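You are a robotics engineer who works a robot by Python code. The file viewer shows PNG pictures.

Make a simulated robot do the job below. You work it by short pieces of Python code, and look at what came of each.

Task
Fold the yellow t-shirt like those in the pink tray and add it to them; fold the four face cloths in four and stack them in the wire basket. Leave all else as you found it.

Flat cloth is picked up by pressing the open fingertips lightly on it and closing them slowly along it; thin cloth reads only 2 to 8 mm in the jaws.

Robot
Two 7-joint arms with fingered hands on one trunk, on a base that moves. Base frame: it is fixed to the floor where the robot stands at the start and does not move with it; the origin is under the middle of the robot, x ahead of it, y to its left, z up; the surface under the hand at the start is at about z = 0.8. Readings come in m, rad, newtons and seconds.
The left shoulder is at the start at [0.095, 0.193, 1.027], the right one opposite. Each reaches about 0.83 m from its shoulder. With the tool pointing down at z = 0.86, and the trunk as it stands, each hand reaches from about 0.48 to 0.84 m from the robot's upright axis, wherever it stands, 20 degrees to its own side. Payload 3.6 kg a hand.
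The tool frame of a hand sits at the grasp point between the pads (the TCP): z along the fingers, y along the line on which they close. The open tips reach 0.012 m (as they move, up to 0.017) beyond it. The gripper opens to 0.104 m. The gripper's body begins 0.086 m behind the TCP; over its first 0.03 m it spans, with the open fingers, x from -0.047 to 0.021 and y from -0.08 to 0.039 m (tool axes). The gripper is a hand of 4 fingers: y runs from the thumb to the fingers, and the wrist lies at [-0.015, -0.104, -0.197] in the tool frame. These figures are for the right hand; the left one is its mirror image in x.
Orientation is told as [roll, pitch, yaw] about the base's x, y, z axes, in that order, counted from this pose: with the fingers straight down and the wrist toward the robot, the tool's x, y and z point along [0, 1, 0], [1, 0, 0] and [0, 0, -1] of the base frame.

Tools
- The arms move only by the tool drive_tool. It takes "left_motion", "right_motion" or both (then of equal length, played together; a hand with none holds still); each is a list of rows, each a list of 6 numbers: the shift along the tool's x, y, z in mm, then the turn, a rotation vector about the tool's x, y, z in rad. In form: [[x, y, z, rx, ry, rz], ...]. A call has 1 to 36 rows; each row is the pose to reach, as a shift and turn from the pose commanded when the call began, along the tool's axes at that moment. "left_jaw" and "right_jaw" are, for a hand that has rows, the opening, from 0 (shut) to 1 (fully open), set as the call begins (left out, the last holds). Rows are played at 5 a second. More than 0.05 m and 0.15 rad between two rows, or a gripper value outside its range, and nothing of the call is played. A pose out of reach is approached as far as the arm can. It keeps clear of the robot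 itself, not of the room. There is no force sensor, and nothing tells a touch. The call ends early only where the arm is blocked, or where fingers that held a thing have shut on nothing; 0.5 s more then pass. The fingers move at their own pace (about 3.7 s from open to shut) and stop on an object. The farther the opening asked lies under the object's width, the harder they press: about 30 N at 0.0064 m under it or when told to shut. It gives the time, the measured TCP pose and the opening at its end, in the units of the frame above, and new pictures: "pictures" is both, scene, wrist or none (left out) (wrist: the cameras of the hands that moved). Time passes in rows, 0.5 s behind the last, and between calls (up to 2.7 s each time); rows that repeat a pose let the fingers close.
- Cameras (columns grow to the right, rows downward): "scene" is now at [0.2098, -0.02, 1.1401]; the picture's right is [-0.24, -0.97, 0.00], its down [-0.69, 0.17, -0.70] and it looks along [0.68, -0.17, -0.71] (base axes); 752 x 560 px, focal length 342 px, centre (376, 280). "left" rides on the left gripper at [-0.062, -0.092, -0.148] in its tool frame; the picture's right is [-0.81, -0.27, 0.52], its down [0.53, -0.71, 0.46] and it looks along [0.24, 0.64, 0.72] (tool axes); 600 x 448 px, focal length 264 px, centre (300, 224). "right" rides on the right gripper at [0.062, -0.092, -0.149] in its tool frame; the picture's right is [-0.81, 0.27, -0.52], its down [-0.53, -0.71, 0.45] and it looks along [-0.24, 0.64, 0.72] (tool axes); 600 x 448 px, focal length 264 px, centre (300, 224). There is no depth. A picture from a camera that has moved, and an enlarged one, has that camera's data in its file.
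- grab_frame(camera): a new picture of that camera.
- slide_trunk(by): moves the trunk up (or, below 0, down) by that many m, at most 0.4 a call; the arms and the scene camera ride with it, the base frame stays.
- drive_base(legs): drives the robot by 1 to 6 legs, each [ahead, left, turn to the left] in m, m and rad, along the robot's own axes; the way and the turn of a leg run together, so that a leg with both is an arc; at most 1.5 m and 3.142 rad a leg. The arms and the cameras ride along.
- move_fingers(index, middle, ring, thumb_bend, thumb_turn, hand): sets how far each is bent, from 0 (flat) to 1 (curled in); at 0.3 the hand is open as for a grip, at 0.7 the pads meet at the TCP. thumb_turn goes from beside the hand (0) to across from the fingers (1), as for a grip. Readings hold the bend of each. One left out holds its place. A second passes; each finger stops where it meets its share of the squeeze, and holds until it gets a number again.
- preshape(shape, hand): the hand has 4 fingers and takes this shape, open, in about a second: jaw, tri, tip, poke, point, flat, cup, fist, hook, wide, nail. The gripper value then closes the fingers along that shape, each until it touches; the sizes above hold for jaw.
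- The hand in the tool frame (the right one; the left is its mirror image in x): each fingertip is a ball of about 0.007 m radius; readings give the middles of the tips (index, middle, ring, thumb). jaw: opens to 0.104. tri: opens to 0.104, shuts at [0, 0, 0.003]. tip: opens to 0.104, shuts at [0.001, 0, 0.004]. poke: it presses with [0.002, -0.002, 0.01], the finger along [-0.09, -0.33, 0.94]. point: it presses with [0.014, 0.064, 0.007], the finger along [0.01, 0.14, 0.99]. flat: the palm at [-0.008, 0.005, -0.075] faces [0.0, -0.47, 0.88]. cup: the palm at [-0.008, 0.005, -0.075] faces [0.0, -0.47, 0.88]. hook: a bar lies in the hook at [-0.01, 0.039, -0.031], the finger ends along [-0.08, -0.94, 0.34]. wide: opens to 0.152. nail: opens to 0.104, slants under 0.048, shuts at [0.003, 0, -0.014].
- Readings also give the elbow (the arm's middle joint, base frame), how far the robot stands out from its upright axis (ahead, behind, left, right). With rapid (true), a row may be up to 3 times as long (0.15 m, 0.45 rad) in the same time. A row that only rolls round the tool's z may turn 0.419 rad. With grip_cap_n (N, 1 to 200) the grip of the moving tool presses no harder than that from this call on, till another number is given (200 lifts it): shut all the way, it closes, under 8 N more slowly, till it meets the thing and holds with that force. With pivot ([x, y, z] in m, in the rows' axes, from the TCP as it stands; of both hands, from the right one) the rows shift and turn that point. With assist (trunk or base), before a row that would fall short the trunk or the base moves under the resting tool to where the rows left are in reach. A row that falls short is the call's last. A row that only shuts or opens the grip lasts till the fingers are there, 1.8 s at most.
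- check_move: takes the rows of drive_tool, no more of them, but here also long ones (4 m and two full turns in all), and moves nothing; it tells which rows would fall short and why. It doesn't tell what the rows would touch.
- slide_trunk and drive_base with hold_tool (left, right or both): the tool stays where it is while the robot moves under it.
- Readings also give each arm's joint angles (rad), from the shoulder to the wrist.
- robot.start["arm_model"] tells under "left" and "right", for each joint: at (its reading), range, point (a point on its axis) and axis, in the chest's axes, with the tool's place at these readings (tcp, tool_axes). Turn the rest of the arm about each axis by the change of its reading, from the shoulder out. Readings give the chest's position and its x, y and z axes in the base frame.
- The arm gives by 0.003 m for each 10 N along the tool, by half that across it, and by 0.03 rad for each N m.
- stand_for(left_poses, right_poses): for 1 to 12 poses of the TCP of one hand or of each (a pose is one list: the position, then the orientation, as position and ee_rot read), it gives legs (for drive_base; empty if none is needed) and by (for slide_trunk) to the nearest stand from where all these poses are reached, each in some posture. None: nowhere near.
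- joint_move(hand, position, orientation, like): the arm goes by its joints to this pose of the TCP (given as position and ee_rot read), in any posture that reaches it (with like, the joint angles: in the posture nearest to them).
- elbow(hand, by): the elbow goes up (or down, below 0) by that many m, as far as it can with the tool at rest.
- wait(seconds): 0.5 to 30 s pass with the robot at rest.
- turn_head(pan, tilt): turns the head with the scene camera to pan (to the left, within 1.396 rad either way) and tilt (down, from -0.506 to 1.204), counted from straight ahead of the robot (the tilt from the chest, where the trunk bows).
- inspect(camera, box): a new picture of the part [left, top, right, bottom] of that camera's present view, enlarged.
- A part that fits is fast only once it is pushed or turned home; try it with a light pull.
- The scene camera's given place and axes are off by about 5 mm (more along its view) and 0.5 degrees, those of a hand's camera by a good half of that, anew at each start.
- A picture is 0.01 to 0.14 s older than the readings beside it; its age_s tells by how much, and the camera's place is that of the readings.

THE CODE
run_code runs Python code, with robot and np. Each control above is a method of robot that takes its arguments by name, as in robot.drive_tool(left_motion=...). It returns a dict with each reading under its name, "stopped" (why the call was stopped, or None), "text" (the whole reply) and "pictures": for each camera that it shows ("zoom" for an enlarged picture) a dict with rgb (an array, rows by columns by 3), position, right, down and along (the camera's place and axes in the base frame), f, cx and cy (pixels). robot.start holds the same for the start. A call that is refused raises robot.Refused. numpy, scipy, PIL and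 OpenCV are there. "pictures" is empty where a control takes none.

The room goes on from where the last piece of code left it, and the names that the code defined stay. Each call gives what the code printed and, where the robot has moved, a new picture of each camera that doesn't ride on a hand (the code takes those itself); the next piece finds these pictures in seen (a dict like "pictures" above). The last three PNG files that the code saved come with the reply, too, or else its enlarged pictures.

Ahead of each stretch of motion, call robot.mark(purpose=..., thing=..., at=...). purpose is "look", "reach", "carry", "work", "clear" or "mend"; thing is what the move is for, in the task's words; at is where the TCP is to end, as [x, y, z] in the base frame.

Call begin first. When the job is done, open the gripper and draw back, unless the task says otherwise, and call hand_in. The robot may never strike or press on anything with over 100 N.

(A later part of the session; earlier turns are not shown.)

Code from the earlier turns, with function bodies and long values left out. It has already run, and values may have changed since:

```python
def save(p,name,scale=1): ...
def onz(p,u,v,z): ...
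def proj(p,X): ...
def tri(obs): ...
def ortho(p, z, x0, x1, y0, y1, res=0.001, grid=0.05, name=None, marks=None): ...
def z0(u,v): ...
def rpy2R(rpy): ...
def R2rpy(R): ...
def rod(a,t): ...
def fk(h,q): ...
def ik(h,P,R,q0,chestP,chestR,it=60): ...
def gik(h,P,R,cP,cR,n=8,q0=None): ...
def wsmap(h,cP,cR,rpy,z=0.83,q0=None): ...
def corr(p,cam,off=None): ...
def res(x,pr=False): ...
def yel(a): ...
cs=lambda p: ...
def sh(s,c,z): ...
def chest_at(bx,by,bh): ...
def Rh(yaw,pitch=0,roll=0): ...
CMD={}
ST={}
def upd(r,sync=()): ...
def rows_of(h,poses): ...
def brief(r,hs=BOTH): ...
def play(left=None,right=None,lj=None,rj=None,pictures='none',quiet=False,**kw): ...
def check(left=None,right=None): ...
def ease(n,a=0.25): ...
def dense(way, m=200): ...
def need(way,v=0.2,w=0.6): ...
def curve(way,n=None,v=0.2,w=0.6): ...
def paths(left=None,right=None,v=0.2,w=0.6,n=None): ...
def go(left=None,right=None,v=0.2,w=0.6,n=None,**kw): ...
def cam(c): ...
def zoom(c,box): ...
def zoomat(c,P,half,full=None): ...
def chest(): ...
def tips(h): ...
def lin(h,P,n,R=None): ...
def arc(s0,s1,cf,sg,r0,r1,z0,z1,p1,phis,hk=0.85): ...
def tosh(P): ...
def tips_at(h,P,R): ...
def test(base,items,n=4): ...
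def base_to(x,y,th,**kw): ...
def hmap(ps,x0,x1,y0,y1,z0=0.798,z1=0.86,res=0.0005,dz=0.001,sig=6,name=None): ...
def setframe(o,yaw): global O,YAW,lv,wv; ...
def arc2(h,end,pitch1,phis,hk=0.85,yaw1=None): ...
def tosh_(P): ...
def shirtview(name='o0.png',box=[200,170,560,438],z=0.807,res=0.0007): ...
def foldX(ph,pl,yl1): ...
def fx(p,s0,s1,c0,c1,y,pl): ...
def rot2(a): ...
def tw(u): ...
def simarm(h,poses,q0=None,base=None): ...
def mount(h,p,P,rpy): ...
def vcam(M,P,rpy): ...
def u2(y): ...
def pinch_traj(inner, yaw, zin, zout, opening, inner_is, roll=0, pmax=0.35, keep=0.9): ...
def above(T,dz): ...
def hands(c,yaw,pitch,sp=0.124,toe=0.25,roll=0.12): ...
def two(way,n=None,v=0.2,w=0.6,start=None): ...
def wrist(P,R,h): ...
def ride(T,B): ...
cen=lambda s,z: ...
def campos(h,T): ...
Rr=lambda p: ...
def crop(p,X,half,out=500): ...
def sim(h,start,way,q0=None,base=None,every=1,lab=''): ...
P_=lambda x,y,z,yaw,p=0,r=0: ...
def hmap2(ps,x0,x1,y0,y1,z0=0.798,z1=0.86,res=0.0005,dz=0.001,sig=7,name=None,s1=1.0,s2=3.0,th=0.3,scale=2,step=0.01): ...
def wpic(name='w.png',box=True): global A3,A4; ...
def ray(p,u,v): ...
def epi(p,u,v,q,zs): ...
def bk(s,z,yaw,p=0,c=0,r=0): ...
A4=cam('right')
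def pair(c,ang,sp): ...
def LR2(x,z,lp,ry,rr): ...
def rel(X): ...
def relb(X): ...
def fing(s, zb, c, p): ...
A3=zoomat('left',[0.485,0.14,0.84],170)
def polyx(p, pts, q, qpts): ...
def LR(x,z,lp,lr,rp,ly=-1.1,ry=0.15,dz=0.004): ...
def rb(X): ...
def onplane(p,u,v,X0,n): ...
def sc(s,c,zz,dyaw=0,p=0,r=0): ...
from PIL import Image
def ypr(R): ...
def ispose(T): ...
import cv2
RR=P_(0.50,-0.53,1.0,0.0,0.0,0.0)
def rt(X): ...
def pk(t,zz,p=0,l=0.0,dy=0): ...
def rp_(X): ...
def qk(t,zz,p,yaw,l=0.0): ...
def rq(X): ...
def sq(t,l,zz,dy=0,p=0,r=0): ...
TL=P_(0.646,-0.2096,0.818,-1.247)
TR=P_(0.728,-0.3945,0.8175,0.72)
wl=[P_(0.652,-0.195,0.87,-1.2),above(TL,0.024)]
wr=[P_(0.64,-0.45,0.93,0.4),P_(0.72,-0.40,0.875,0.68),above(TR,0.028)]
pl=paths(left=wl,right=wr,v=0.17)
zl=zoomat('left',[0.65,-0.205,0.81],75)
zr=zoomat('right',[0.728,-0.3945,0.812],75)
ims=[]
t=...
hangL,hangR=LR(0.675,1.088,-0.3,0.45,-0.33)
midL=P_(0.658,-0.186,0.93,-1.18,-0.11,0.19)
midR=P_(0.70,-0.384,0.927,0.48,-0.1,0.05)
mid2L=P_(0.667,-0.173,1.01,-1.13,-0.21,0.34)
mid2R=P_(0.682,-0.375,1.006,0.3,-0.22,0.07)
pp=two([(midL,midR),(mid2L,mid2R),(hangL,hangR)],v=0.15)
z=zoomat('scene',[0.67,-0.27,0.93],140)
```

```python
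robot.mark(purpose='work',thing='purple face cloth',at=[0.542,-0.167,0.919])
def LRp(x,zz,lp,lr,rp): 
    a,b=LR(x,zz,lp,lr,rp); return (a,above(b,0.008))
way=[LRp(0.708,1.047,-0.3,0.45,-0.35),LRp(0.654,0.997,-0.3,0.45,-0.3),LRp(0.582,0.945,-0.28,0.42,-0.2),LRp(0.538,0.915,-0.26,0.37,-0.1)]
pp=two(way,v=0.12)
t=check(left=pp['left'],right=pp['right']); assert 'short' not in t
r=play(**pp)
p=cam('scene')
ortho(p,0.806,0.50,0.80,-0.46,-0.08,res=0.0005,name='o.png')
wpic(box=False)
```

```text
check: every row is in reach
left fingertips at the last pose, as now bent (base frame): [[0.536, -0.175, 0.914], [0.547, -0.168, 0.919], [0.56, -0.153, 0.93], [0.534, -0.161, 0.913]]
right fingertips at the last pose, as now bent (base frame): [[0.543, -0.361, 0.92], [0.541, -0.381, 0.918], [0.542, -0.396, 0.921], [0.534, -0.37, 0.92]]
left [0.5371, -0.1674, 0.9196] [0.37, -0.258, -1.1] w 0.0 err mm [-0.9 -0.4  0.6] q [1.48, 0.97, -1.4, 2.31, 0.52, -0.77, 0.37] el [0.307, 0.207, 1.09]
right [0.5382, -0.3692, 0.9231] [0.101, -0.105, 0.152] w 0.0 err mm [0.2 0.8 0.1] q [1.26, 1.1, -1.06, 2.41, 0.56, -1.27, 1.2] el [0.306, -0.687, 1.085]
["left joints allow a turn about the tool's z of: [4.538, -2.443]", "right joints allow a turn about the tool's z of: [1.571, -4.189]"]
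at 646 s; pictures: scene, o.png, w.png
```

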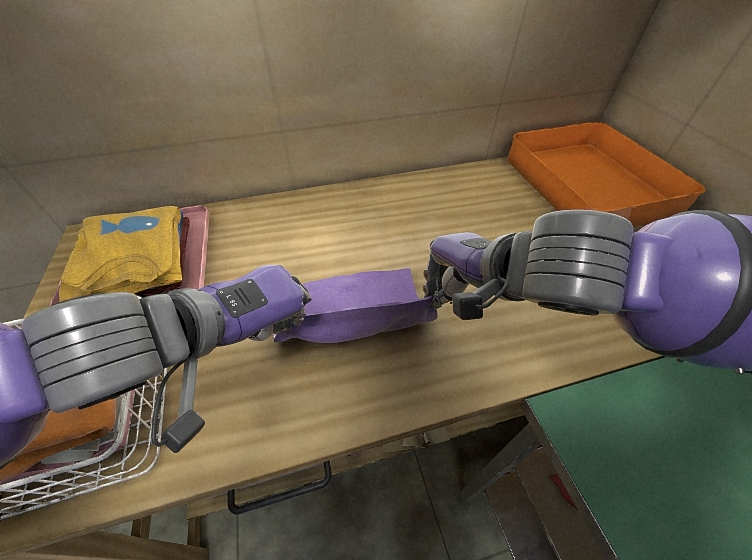

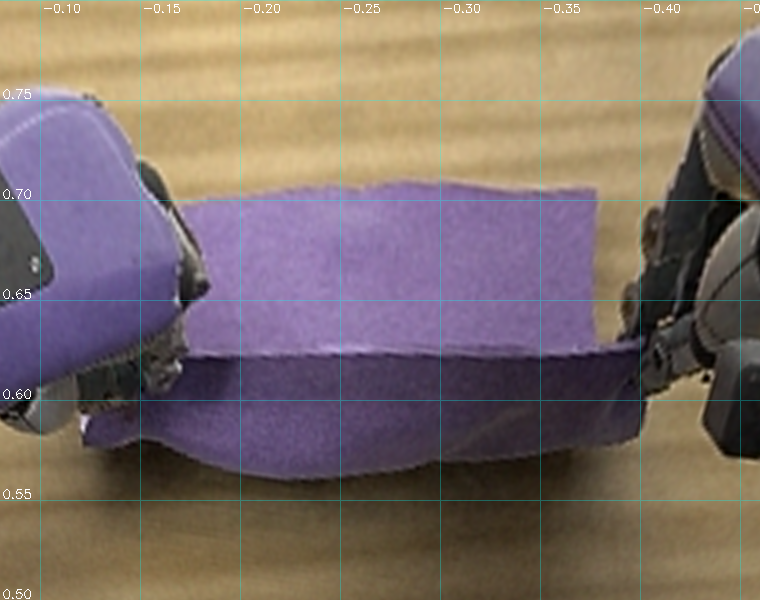

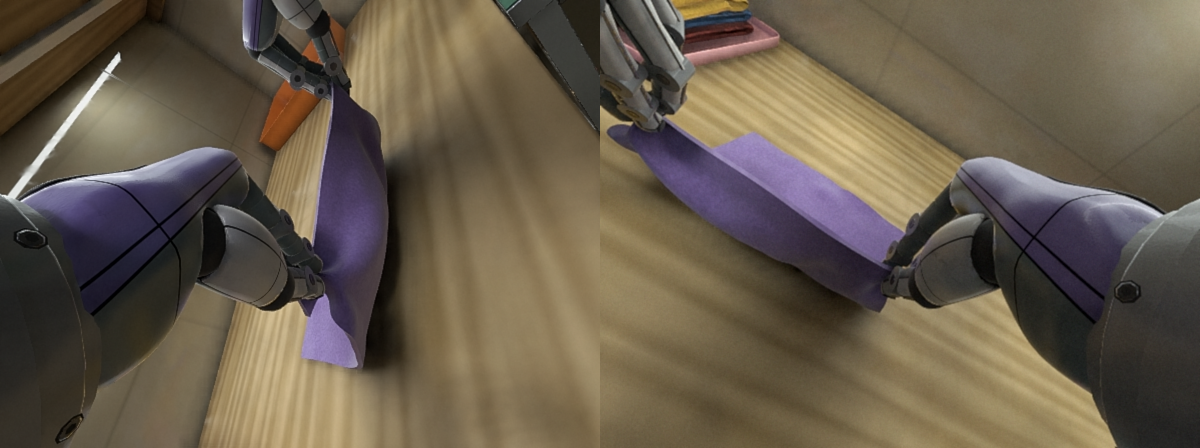

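```python
cl,e=tri([(A3,302,357),(A4,155,132)]); print(cl,e, onz(A3,302,357,0.8055))
cl=onz(A3,302,357,0.8055); cr=np.array([0.705,-0.378,0.8055])
fl=cl[:2]+[-0.015,-0.0385]; fr=cr[:2]+[-0.011,0.015]
print(fl,fr,np.linalg.norm(fl-fr))
def mix(a,b,f): return a+(b-a)*f
sl=CMD['left'][0][:2]; sr=CMD['right'][0][:2]
way=[]
for f,zl_,zr_,ol,orr in [(0.34,0.909,0.915,(-1.16,-0.23,0.22),(0.13,0.03,0.1)),(0.7,0.882,0.886,(-1.26,-0.18,0.08),(0.10,0.15,0.08)),(0.93,0.845,0.847,(-1.37,-0.13,-0.02),(0.07,0.22,0.05)),(1.0,0.826,0.826,(-1.42,-0.12,-0.03),(0.06,0.22,0.04))]:
    way.append((P_(*mix(sl,fl,f),zl_,*ol),P_(*mix(sr,fr,f),zr_,*orr)))
pp=two(way,v=0.1)
print([round(float(np.linalg.norm(a[0]-b[0])),4) for a,b in zip(pp['left'],pp['right'])])
t=check(left=pp['left'],right=pp['right']); assert 'short' not in t
assert abs(np.linalg.norm(fl-fr)-0.2)<0.008
robot.mark(purpose='work',thing='purple face cloth',at=[float(fl[0]),float(fl[1]),0.826])
r=play(**pp)
z=zoomat('scene',[0.63,-0.255,0.81],90); save(z,'z.png',1.2)
wpic()
```

```text
[ 0.69805612 -0.1239779   0.80346154] [0.0004, 0.0004] [ 0.69417532 -0.12399487  0.8055    ]
[ 0.67917532 -0.16249487] [ 0.694 -0.363] 0.20105242457752137
[0.203, 0.2028, 0.2026, 0.2023, 0.2021, 0.2019, 0.2017, 0.2015, 0.2013, 0.2012, 0.2011, 0.2011, 0.2011]
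check: every row is in reach
left fingertips at the last pose, as now bent (base frame): [[0.672, -0.169, 0.823], [0.686, -0.167, 0.822], [0.706, -0.158, 0.826], [0.675, -0.155, 0.822]]
right fingertips at the last pose, as now bent (base frame): [[0.698, -0.355, 0.82], [0.695, -0.374, 0.822], [0.695, -0.39, 0.825], [0.689, -0.363, 0.824]]
left [0.6786, -0.1627, 0.8271] [-0.03, -0.117, -1.419] w 0.0 err mm [-0.6 -0.2  1.1] q [1.64, 0.41, -1.41, 0.92, 2.02, -1.01, -1.24] el [0.418, 0.067, 1.08]
right [0.694, -0.362, 0.8266] [0.044, 0.22, 0.058] w 0.0 err mm [0.  1.  0.6] q [1.46, 0.59, -1.14, 1.4, 0.84, -1.23, 0.76] el [0.409, -0.568, 1.053]
["left joints allow a turn about the tool's z of: [0.349, -0.524]", "right joints allow a turn about the tool's z of: [1.571, -1.222]"]
at 650 s; pictures: scene, z.png, w.png
```

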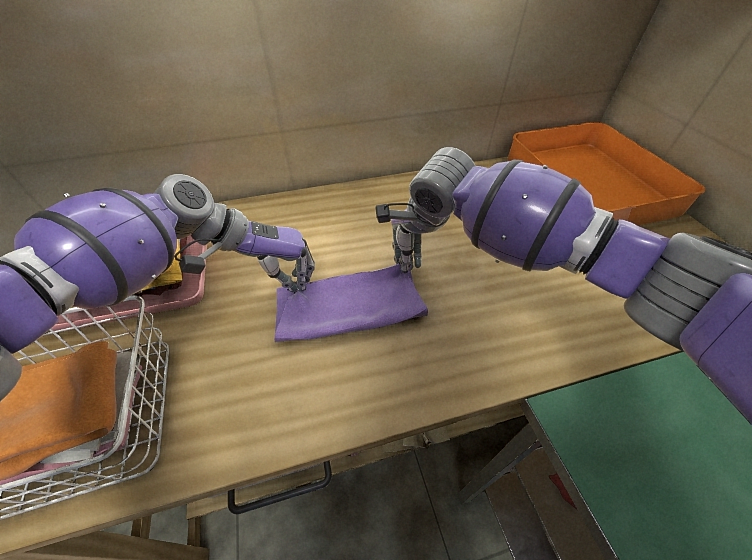

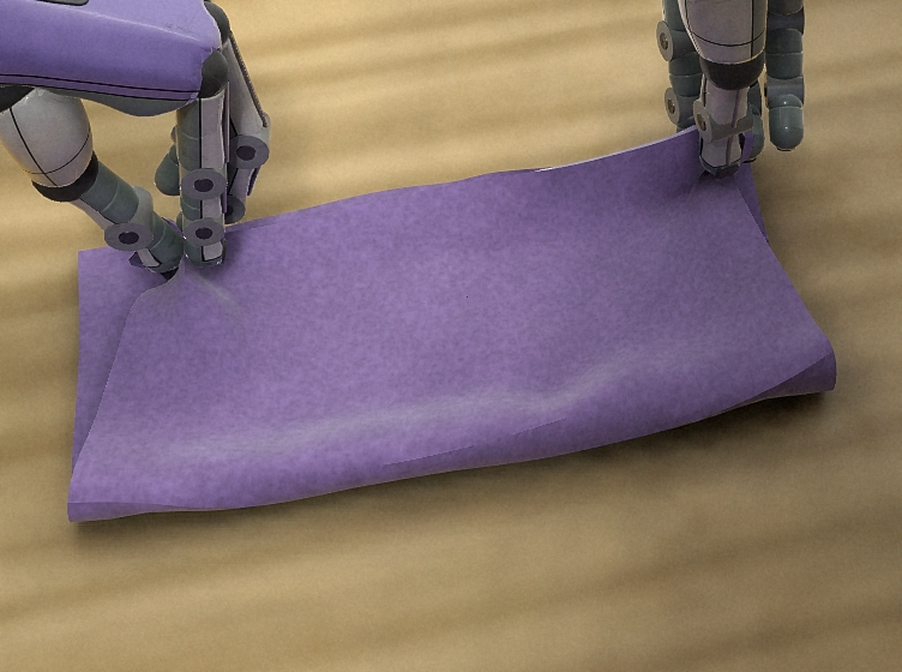

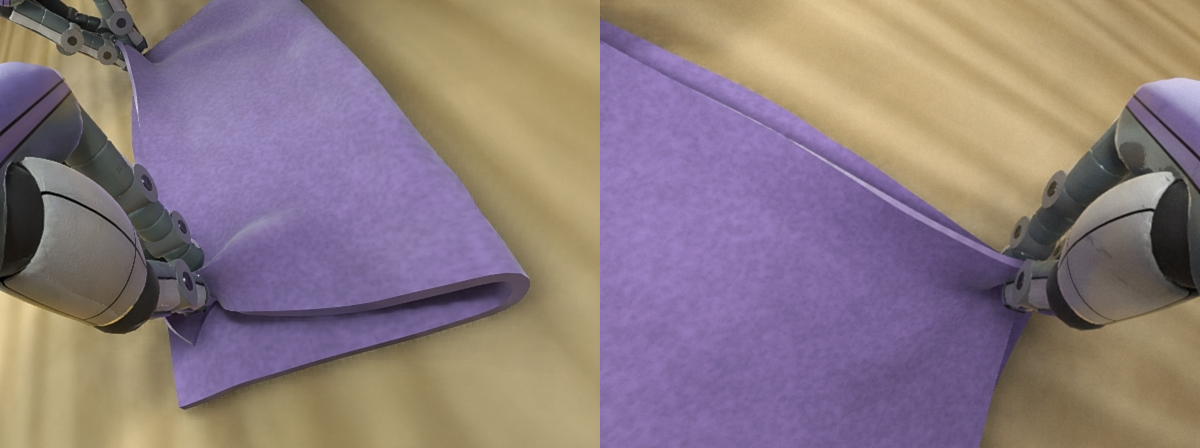

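```python
robot.mark(purpose='clear',thing='purple face cloth',at=[0.655,-0.2,0.893])
L=CMD['left'];R=CMD['right']
Rb=(R[0]+np.array([-0.002,0,0.002]),R[1])
r=play(left=[L]*3,right=[Rb]*3,lj=0.3,rj=0.3)
L1=above(L,0.032);R1=above(Rb,0.032)
L2=P_(0.655,-0.195,0.893,-1.5,-0.06,0);R2=P_(0.645,-0.43,0.91,0.02,0.1,0.03)
r=go(left=[L1,L2],right=[R1,R2],v=0.12)
z=zoomat('scene',[0.63,-0.255,0.81],90); save(z,'z.png',1.2)
ortho(z,0.812,0.52,0.74,-0.42,-0.09,res=0.0004,grid=0.02,name='o.png')
wpic(box=False)
```

```text
left [0.6788, -0.1626, 0.8272] [-0.03, -0.117, -1.417] w 0.0324 err mm [-0.4 -0.1  1.2] q [1.64, 0.41, -1.41, 0.92, 2.02, -1.01, -1.24] el [0.418, 0.067, 1.08]
right [0.6921, -0.3621, 0.8284] [0.044, 0.222, 0.058] w 0.032 err mm [0.1 0.9 0.4] q [1.46, 0.6, -1.14, 1.42, 0.84, -1.24, 0.77] el [0.409, -0.569, 1.053]
["left joints allow a turn about the tool's z of: [0.349, -0.524]", "right joints allow a turn about the tool's z of: [1.571, -1.396]"]
left [0.6541, -0.1953, 0.8935] [0.0, -0.056, -1.496] w 0.0316 err mm [-0.9 -0.3  0.5] q [1.78, 0.46, -1.48, 1.21, 1.94, -1.01, -0.99] el [0.424, 0.084, 1.12]
right [0.6445, -0.4285, 0.9107] [0.03, 0.103, 0.023] w 0.03 err mm [-0.5  1.5  0.7] q [1.45, 0.93, -1.05, 1.87, 0.86, -1.32, 0.89] el [0.356, -0.654, 1.089]
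["left joints allow a turn about the tool's z of: [0.698, -3.491]", "right joints allow a turn about the tool's z of: [2.793, -2.443]"]
at 653 s; pictures: scene, z.png, o.png, w.png
```

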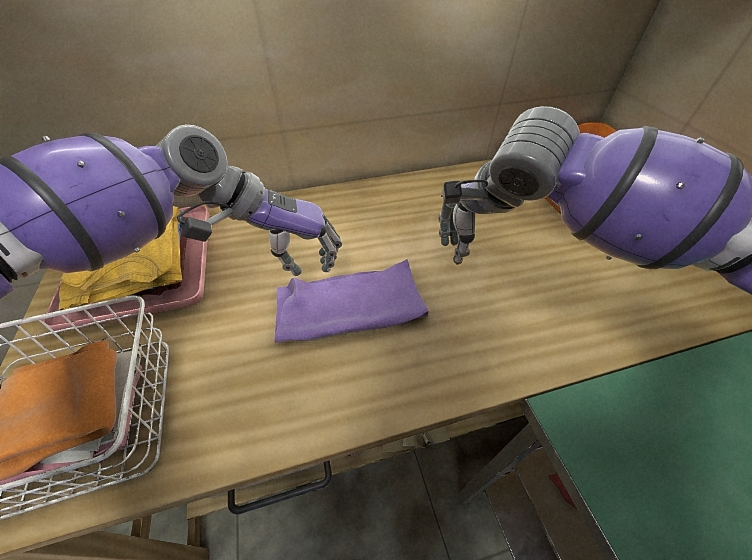

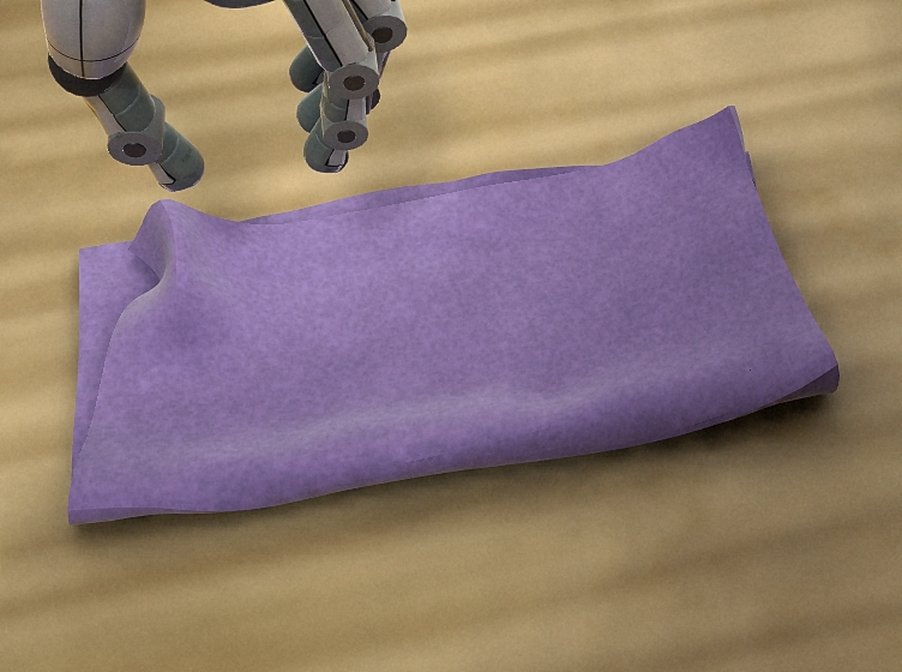

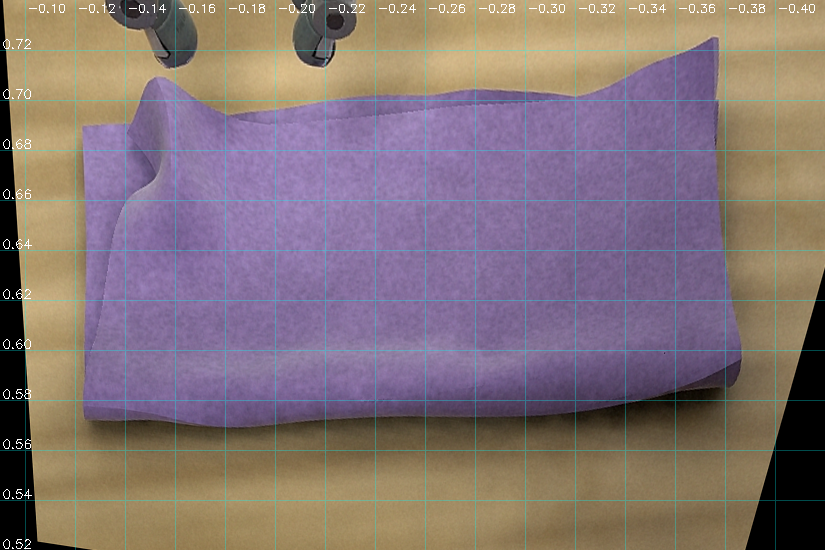

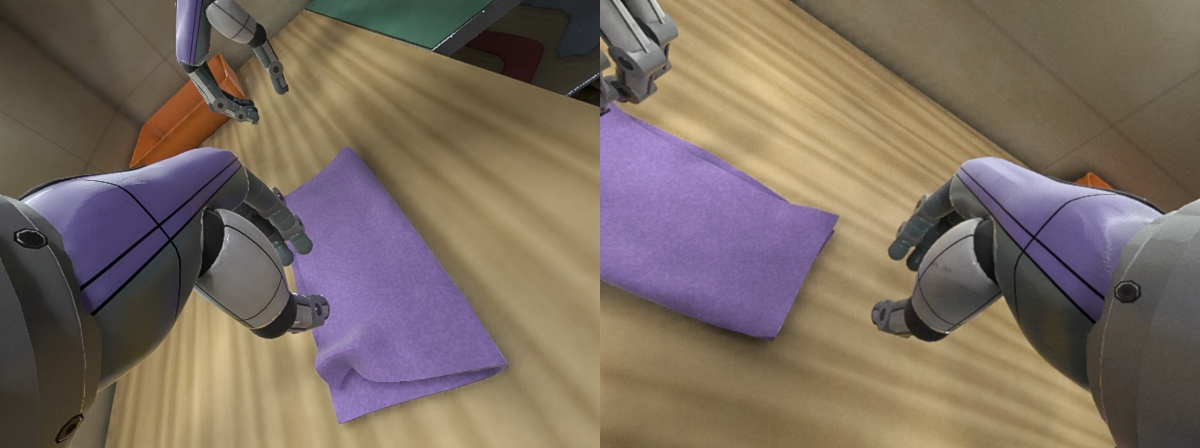

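```python
Tm=P_(0.633,-0.2455,0.8155,-1.56)
pl=paths(left=[above(Tm,0.045),above(Tm,0.015),Tm],right=[P_(0.59,-0.48,0.95,0.01,0.04,0.02),RR],v=0.14)
t=check(left=pl['left'],right=pl['right']); assert 'short' not in t
robot.mark(purpose='reach',thing='purple face cloth',at=[float(v) for v in Tm[0]])
r=play(left=pl['left'],right=pl['right'],lj=0.62,rj=0.8)
print(np.round(tips('left'),4))
robot.mark(purpose='work',thing='purple face cloth',at=[0.633,-0.278,0.97])
ydir=Tm[1][:,1]
rows=[(Tm[0]+ydir*min(0.0028*k,0.033),Tm[1]) for k in range(1,14)]
r=play(left=rows,lj=0,grip_cap_n=30)
print(ST['left_fingertips']); print(np.round(tips('left'),4))
z=zoomat('scene',[0.63,-0.27,0.82],90); save(z,'z.png',1.2)
wpic(box=False)
```

```text
check: every row is in reach
left fingertips at the last pose, as now bent (base frame): [[0.627, -0.269, 0.812], [0.644, -0.269, 0.812], [0.66, -0.268, 0.816], [0.632, -0.223, 0.813]]
right fingertips at the last pose, as now bent (base frame): [[0.523, -0.523, 0.996], [0.523, -0.54, 0.996], [0.523, -0.557, 1.0], [0.476, -0.529, 0.997]]
left [0.6324, -0.246, 0.8173] [0.002, -0.002, -1.559] w 0.064 err mm [-0.6 -0.5  1.8] q [1.68, 0.31, -1.55, 1.13, 1.85, -0.93, -1.01] el [0.43, 0.038, 1.085]
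right [0.5, -0.5283, 1.0007] [0.002, 0.0, 0.003] w 0.0858 err mm [0.  1.7 0.7] q [1.35, 1.68, -0.89, 2.45, 1.09, -1.12, 0.98] el [0.183, -0.74, 1.21]
["left joints allow a turn about the tool's z of: [0.524, -0.349]", "right joints allow a turn about the tool's z of: [0.873, -3.84]"]
[[ 0.6268 -0.2853  0.8137]
 [ 0.6437 -0.2854  0.8132]
 [ 0.6602 -0.2855  0.8174]
 [ 0.6322 -0.2054  0.8146]]
left [0.6332, -0.2779, 0.818] [0.002, 0.0, -1.559] w 0.0 err mm [-0.2  0.6  2.5] q [1.69, 0.22, -1.57, 1.07, 1.85, -0.91, -0.97] el [0.437, 0.012, 1.087]
["left joints allow a turn about the tool's z of: [0.524, -0.349]"]
[[-0.0059, 0.0028, 0.0041], [0.0105, 0.0033, 0.0039], [0.0282, -0.0006, 0.0013], [0.0, -0.0154, 0.0038]]
[[ 0.6273 -0.2808  0.8139]
 [ 0.6437 -0.2811  0.8141]
 [ 0.6614 -0.277   0.8168]
 [ 0.633  -0.2625  0.8142]]
at 658 s; pictures: scene, z.png, w.png
```

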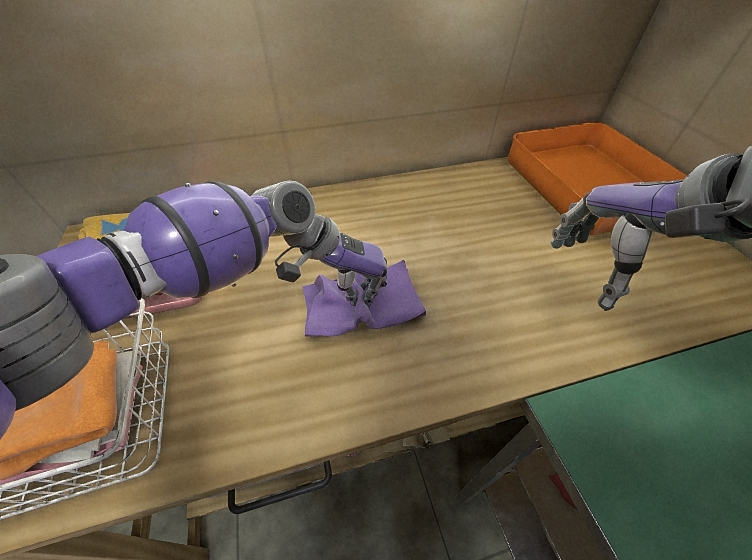

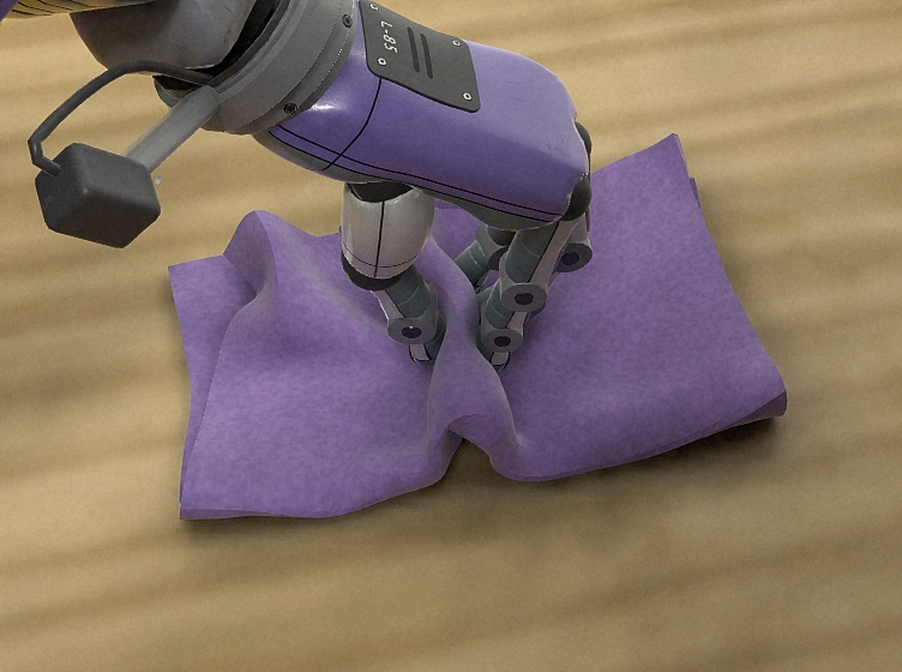

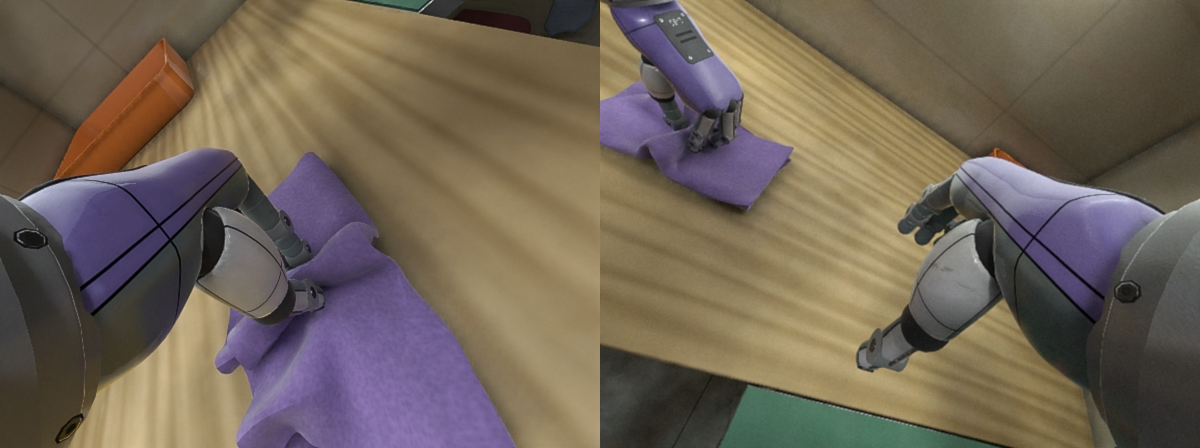

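```python
for nm,(u,v),zz in [('low FL',(168,266),0.8055),('spine L',(181,518),0.808),('low FR',(692,178),0.8055),('spine R',(786,412),0.812),('prop',(224,253),0.812)]:
    print(nm,np.round(onz(z,u/1.2,v/1.2,zz),4))
Tn=CMD['left']
r=go(left=[above(Tn,0.05),above(Tn,0.155)],v=0.12)
print(ST['left_fingertips'])
z=zoomat('scene',[0.63,-0.28,0.9],100); save(z,'z.png',1.2)
zl=zoom('left',[200,200,460,420]); save(zl,'zl.png',1.5)
zr=zoomat('right',[0.63,-0.28,0.91],100); save(zr,'zr.png',1.3)
```

```text
low FL [ 0.6918 -0.1689  0.8055]
spine L [ 0.5792 -0.1722  0.808 ]
low FR [ 0.7059 -0.3728  0.8055]
spine R [ 0.5877 -0.3802  0.812 ]
prop [ 0.6894 -0.1906  0.812 ]
left [0.6331, -0.2785, 0.9715] [0.0, 0.0, -1.559] w 0.0 err mm [-0.3 -0.   1. ] q [1.96, 0.3, -1.52, 1.27, 1.92, -1.07, -0.75] el [0.448, 0.037, 1.17]
["left joints allow a turn about the tool's z of: [0.698, -3.142]"]
[[-0.007, 0.003, 0.004], [0.0075, 0.0035, 0.0044], [0.0282, -0.0006, 0.0013], [-0.0012, -0.0161, 0.0044]]
at 661 s; pictures: scene, z.png, zl.png, zr.png
```

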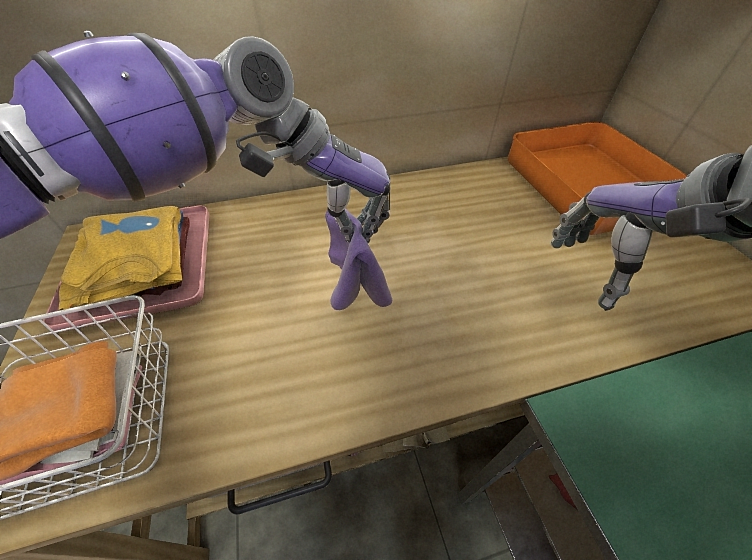

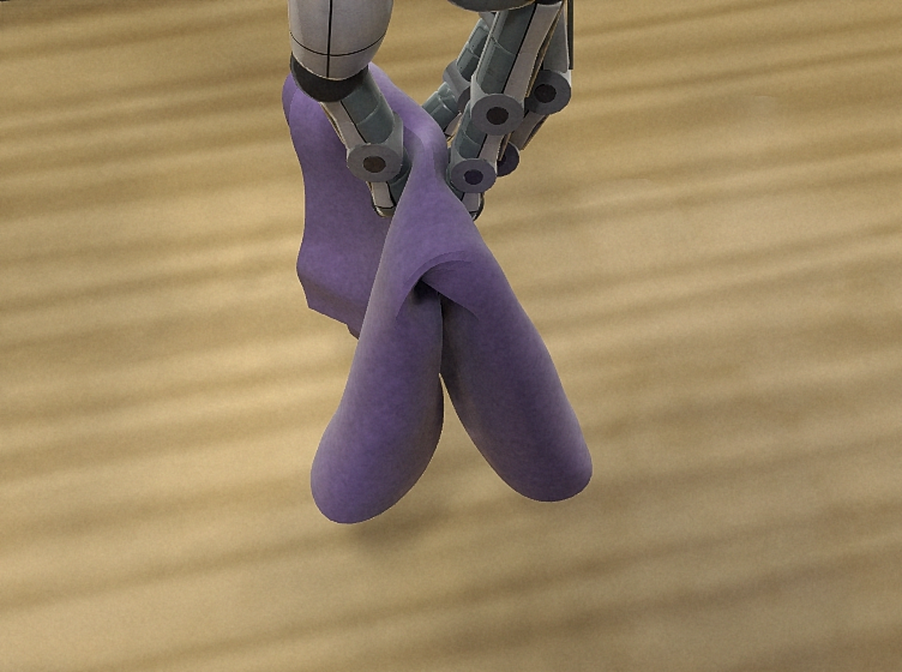

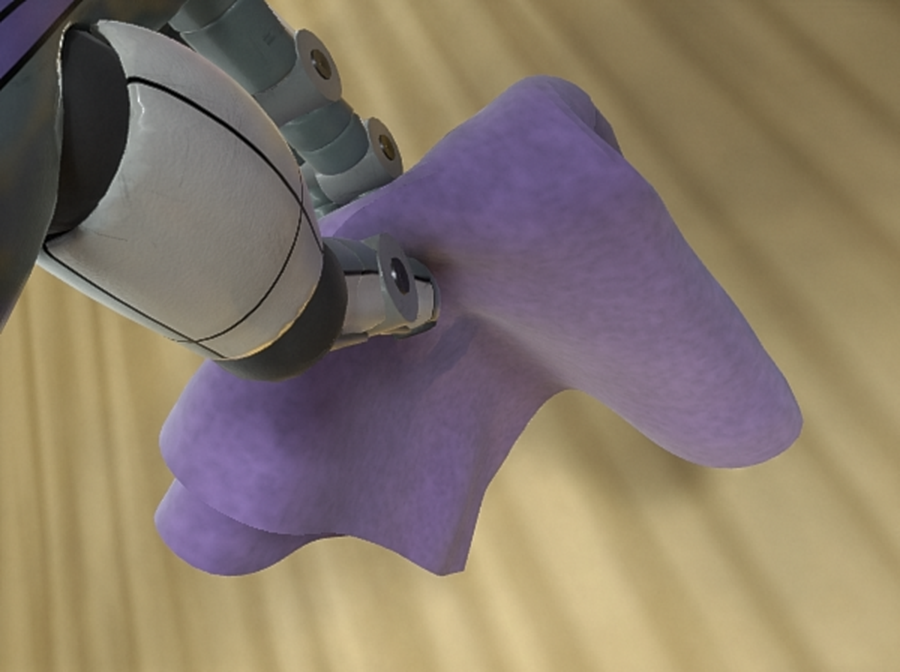

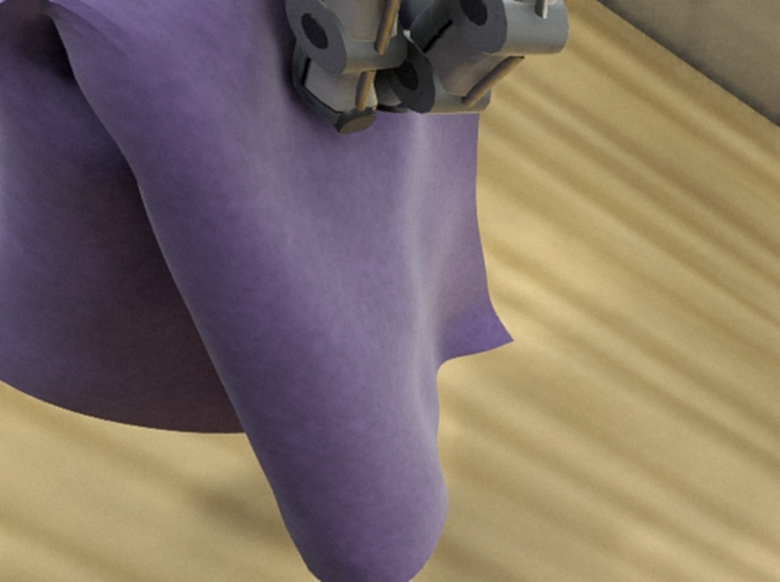

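```python
lat=0.002
robot.mark(purpose='carry',thing='purple face cloth',at=[float(v) for v in pk(0.048,0.903,0,lat)[0]])
way=[P_(0.55,-0.16,1.03,-1.1,0.1),P_(0.43,-0.02,1.05,-0.4,0.35),pk(-0.14,1.04,0.53,lat-0.02,-0.1),pk(-0.152,1.008,0.55,lat)]
way2=[pk(-0.13,0.986,0.53,lat),pk(-0.08,0.973,0.5,lat),pk(-0.03,0.953,0.45,lat),pk(0.012,0.937,0.36,lat)]
t=check(left=way+way2); assert 'short' not in t
r=go(left=way,v=0.18,w=0.62)
r=robot.turn_head(pan=0.45,tilt=0.85); upd(r)
z=zoomat('scene',[0.42,0.12,0.93],130); save(z,'z.png',1.2)
zl=zoom('left',[200,100,560,420]); save(zl,'zl.png',1.5)
```

```text
check: every row is in reach
left fingertips at the last pose, as now bent (base frame): [[0.501, 0.136, 0.933], [0.498, 0.15, 0.933], [0.491, 0.17, 0.937], [0.482, 0.138, 0.94]]
left [0.3386, 0.1035, 1.009] [0.002, 0.551, 0.243] w 0.0 err mm [-0.8 -0.2  1. ] q [2.4, 1.76, -1.72, 2.43, 1.62, -1.7, 0.87] el [0.106, 0.267, 1.174]
["left joints allow a turn about the tool's z of: [3.142, -0.698]"]
at 668 s; pictures: scene, z.png, zl.png
```

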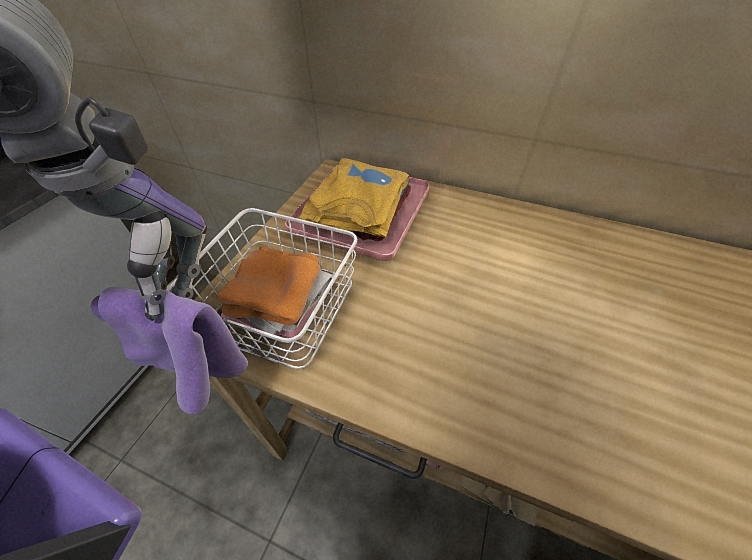

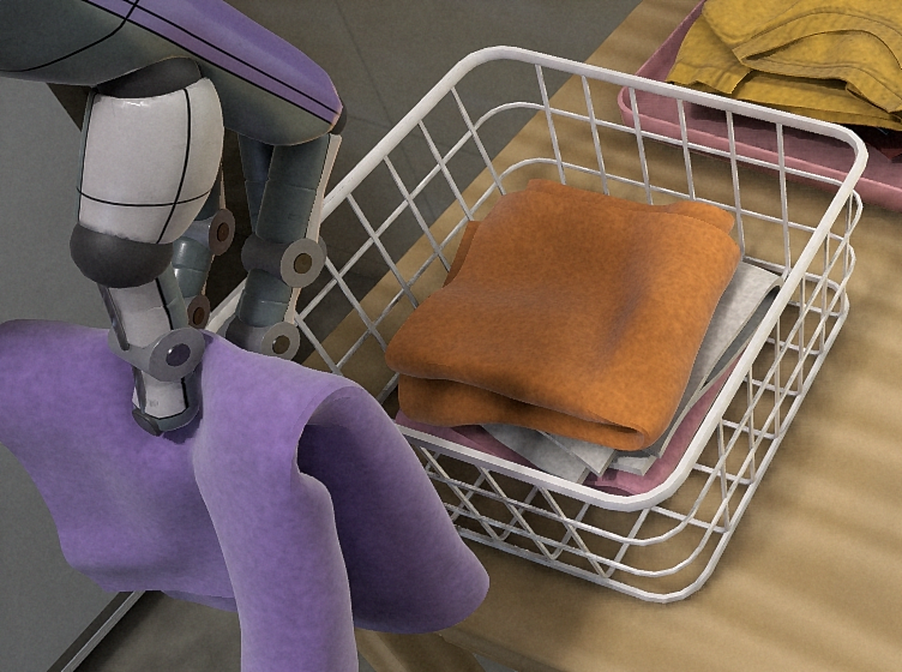

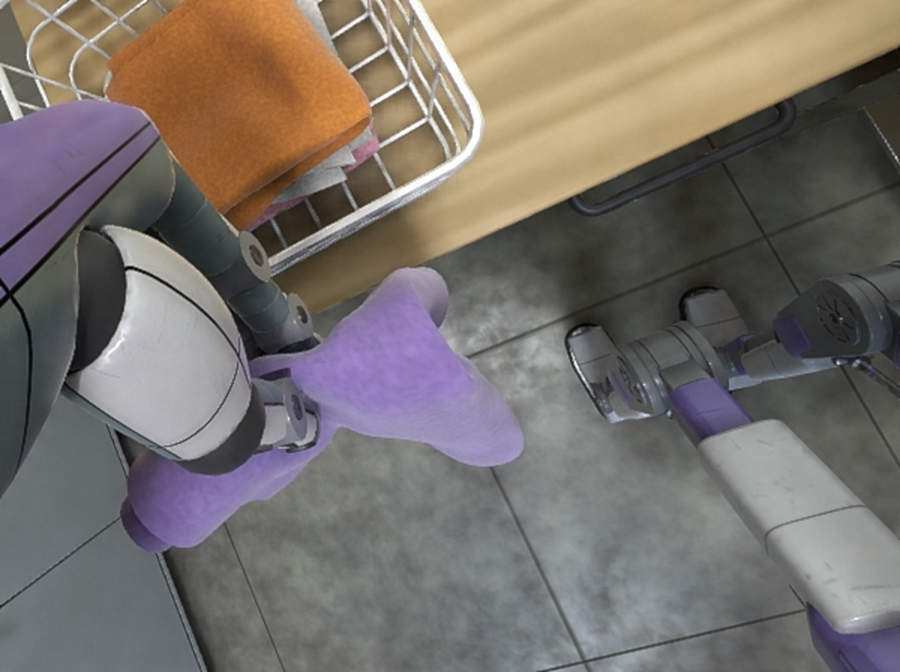

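```python
r=go(left=way2+[pk(0.035,0.92,0.25,lat),pk(0.048,0.906,0.16,lat)],v=0.08,w=0.4)
z=zoomat('scene',[0.48,0.13,0.89],100); save(z,'z.png',1.2)
zl=zoom('left',[200,160,560,448]); save(zl,'zl.png',1.5)
```

```text
left [0.5327, 0.1508, 0.9068] [0.004, 0.161, 0.237] w 0.0 err mm [-0.9 -0.5  0.8] q [2.18, 1.42, -1.97, 2.0, 1.09, -1.01, 0.93] el [0.204, 0.265, 1.189]
["left joints allow a turn about the tool's z of: [3.316, -2.443]"]
at 672 s; pictures: scene, z.png, zl.png
```

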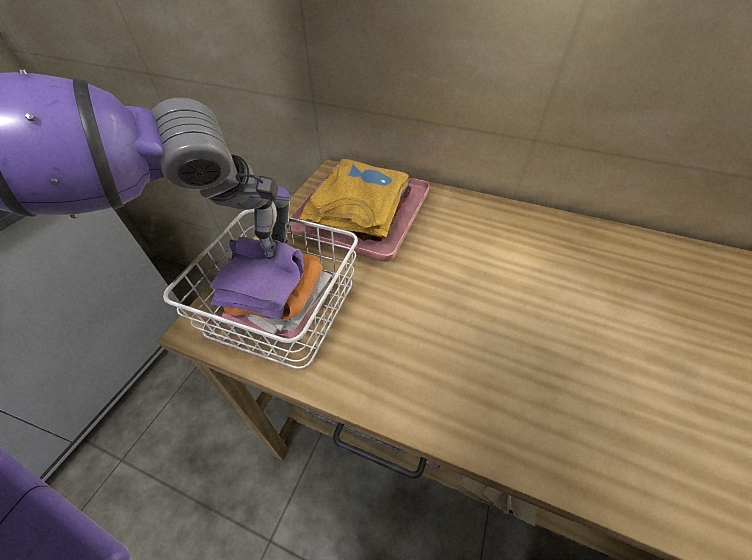

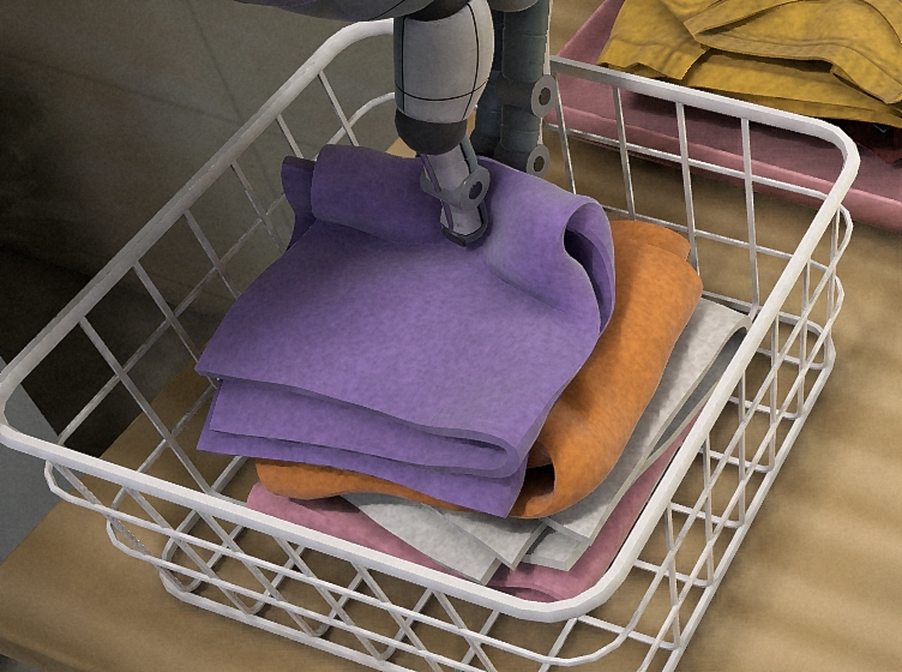

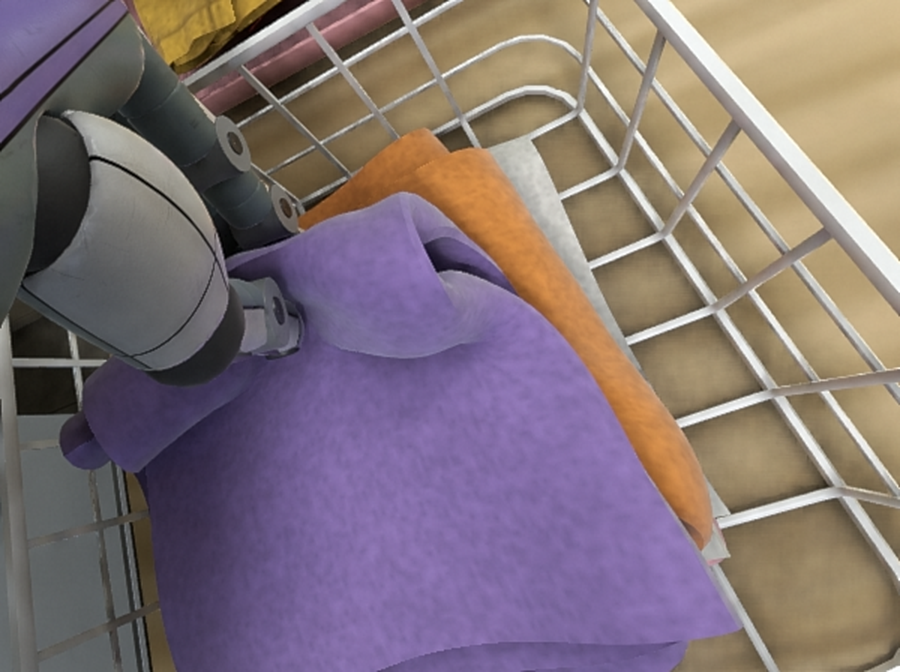

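```python
for nm,(u,v),zz in [('L1',(196,368),0.903),('L2',(210,428),0.893),('L3',(198,448),0.885)]:
    print(nm,rp_(onz(z,u/1.2,v/1.2,zz)))
for nm,a,b in [('top spine',(517,462),(738,630)),('vertex',(592,203),(405,195))]:
    X,e=tri([(z,a[0]/1.2,a[1]/1.2),(zl,b[0]/1.5,b[1]/1.5)]); print(nm,rp_(X),e)
robot.mark(purpose='clear',thing='purple face cloth',at=[float(v) for v in pk(0.03,0.99,-0.05,-0.01)[0]])
l2=lat-0.005
rows=[pk(0.050,0.905,0.1,lat-0.002),pk(0.053,0.906,0.02,lat-0.004),pk(0.056,0.908,-0.06,l2),pk(0.058,0.912,-0.13,l2),pk(0.059,0.917,-0.18,l2)]
r=play(left=rows,lj=0.28)
r=go(left=[pk(0.056,0.945,-0.18,l2),pk(0.04,0.995,-0.05,-0.02,-0.2)],v=0.08,w=0.4)
z=zoomat('scene',[0.49,0.14,0.89],90); save(z,'z.png',1.2)
zl=zoom('left',[200,200,520,448]); save(zl,'zl.png',1.6)
```

```text
L1 [-0.052  0.064  0.903]
L2 [-0.067  0.053  0.893]
L3 [-0.071  0.059  0.885]
top spine [-0.058 -0.055  0.9  ] [0.0003, 0.0003]
vertex [ 0.038 -0.044  0.922] [0.0006, 0.0006]
left [0.5449, 0.1484, 0.9181] [0.004, -0.183, 0.237] w 0.0304 err mm [-0.6 -0.6  1.1] q [2.08, 1.54, -1.98, 2.19, 0.53, -0.87, 1.29] el [0.169, 0.269, 1.18]
["left joints allow a turn about the tool's z of: [0.524, -2.094]"]
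left [0.5302, 0.128, 0.9961] [0.004, -0.052, 0.044] w 0.03 err mm [-0.9  0.   1.1] q [2.21, 1.58, -1.76, 2.2, 1.11, -1.02, 0.75] el [0.158, 0.27, 1.189]
["left joints allow a turn about the tool's z of: [3.491, -2.269]"]
at 675 s; pictures: scene, z.png, zl.png
```

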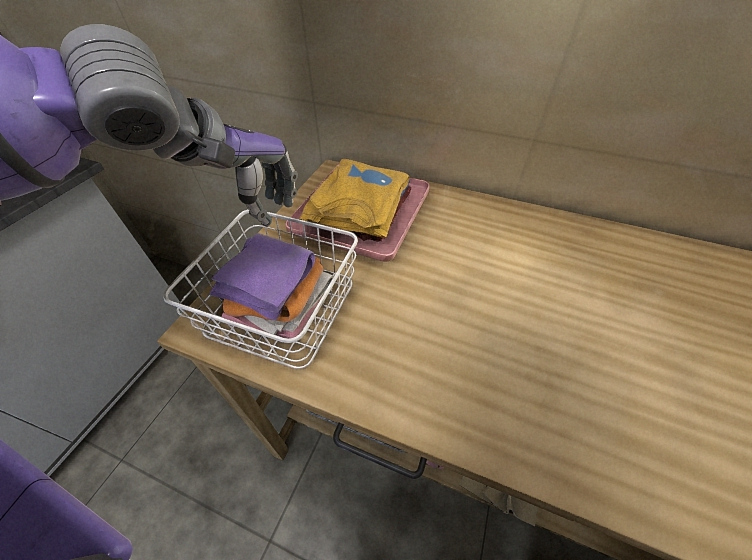

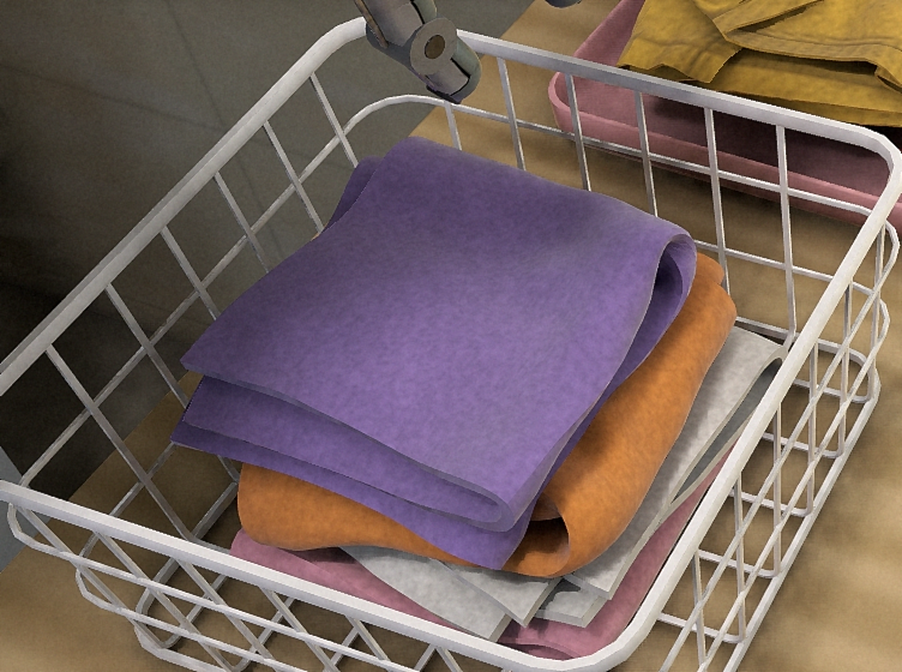

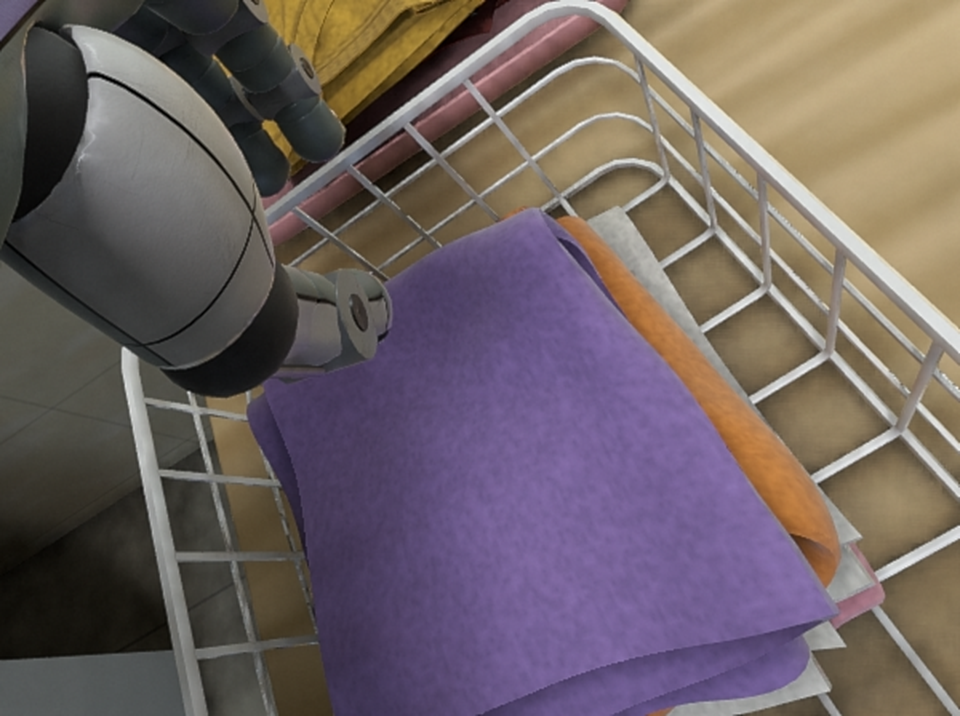

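```python
z2=zoom('scene',[200,265,260,325]); save(z2,'z2.png',1.2)
A=cam('left'); save(A,'l.png',1.5)
for nm,a,b in [('top spine',(510,515),(836,612)),('vertex',(686,238),(537,210)),('inner FL',(362,160),(250,405))]:
    X,e=tri([(z,a[0]/1.2,a[1]/1.2),(zl,b[0]/1.6,b[1]/1.6)]); print(nm,rp_(X),e)
hm=hmap2([z,zl],0.41,0.58,0.05,0.22,res=0.001,z0=0.86,z1=0.935,scale=4,step=0.012,name='h.png')
```

```text
top spine [-0.062 -0.05   0.898] [0.0001, 0.0001]
vertex [ 0.054 -0.059  0.901] [0.0, 0.0]
inner FL [0.07  0.068 0.894] [0.002, 0.002]
at 675 s; pictures: z2.png, l.png, h.png
```

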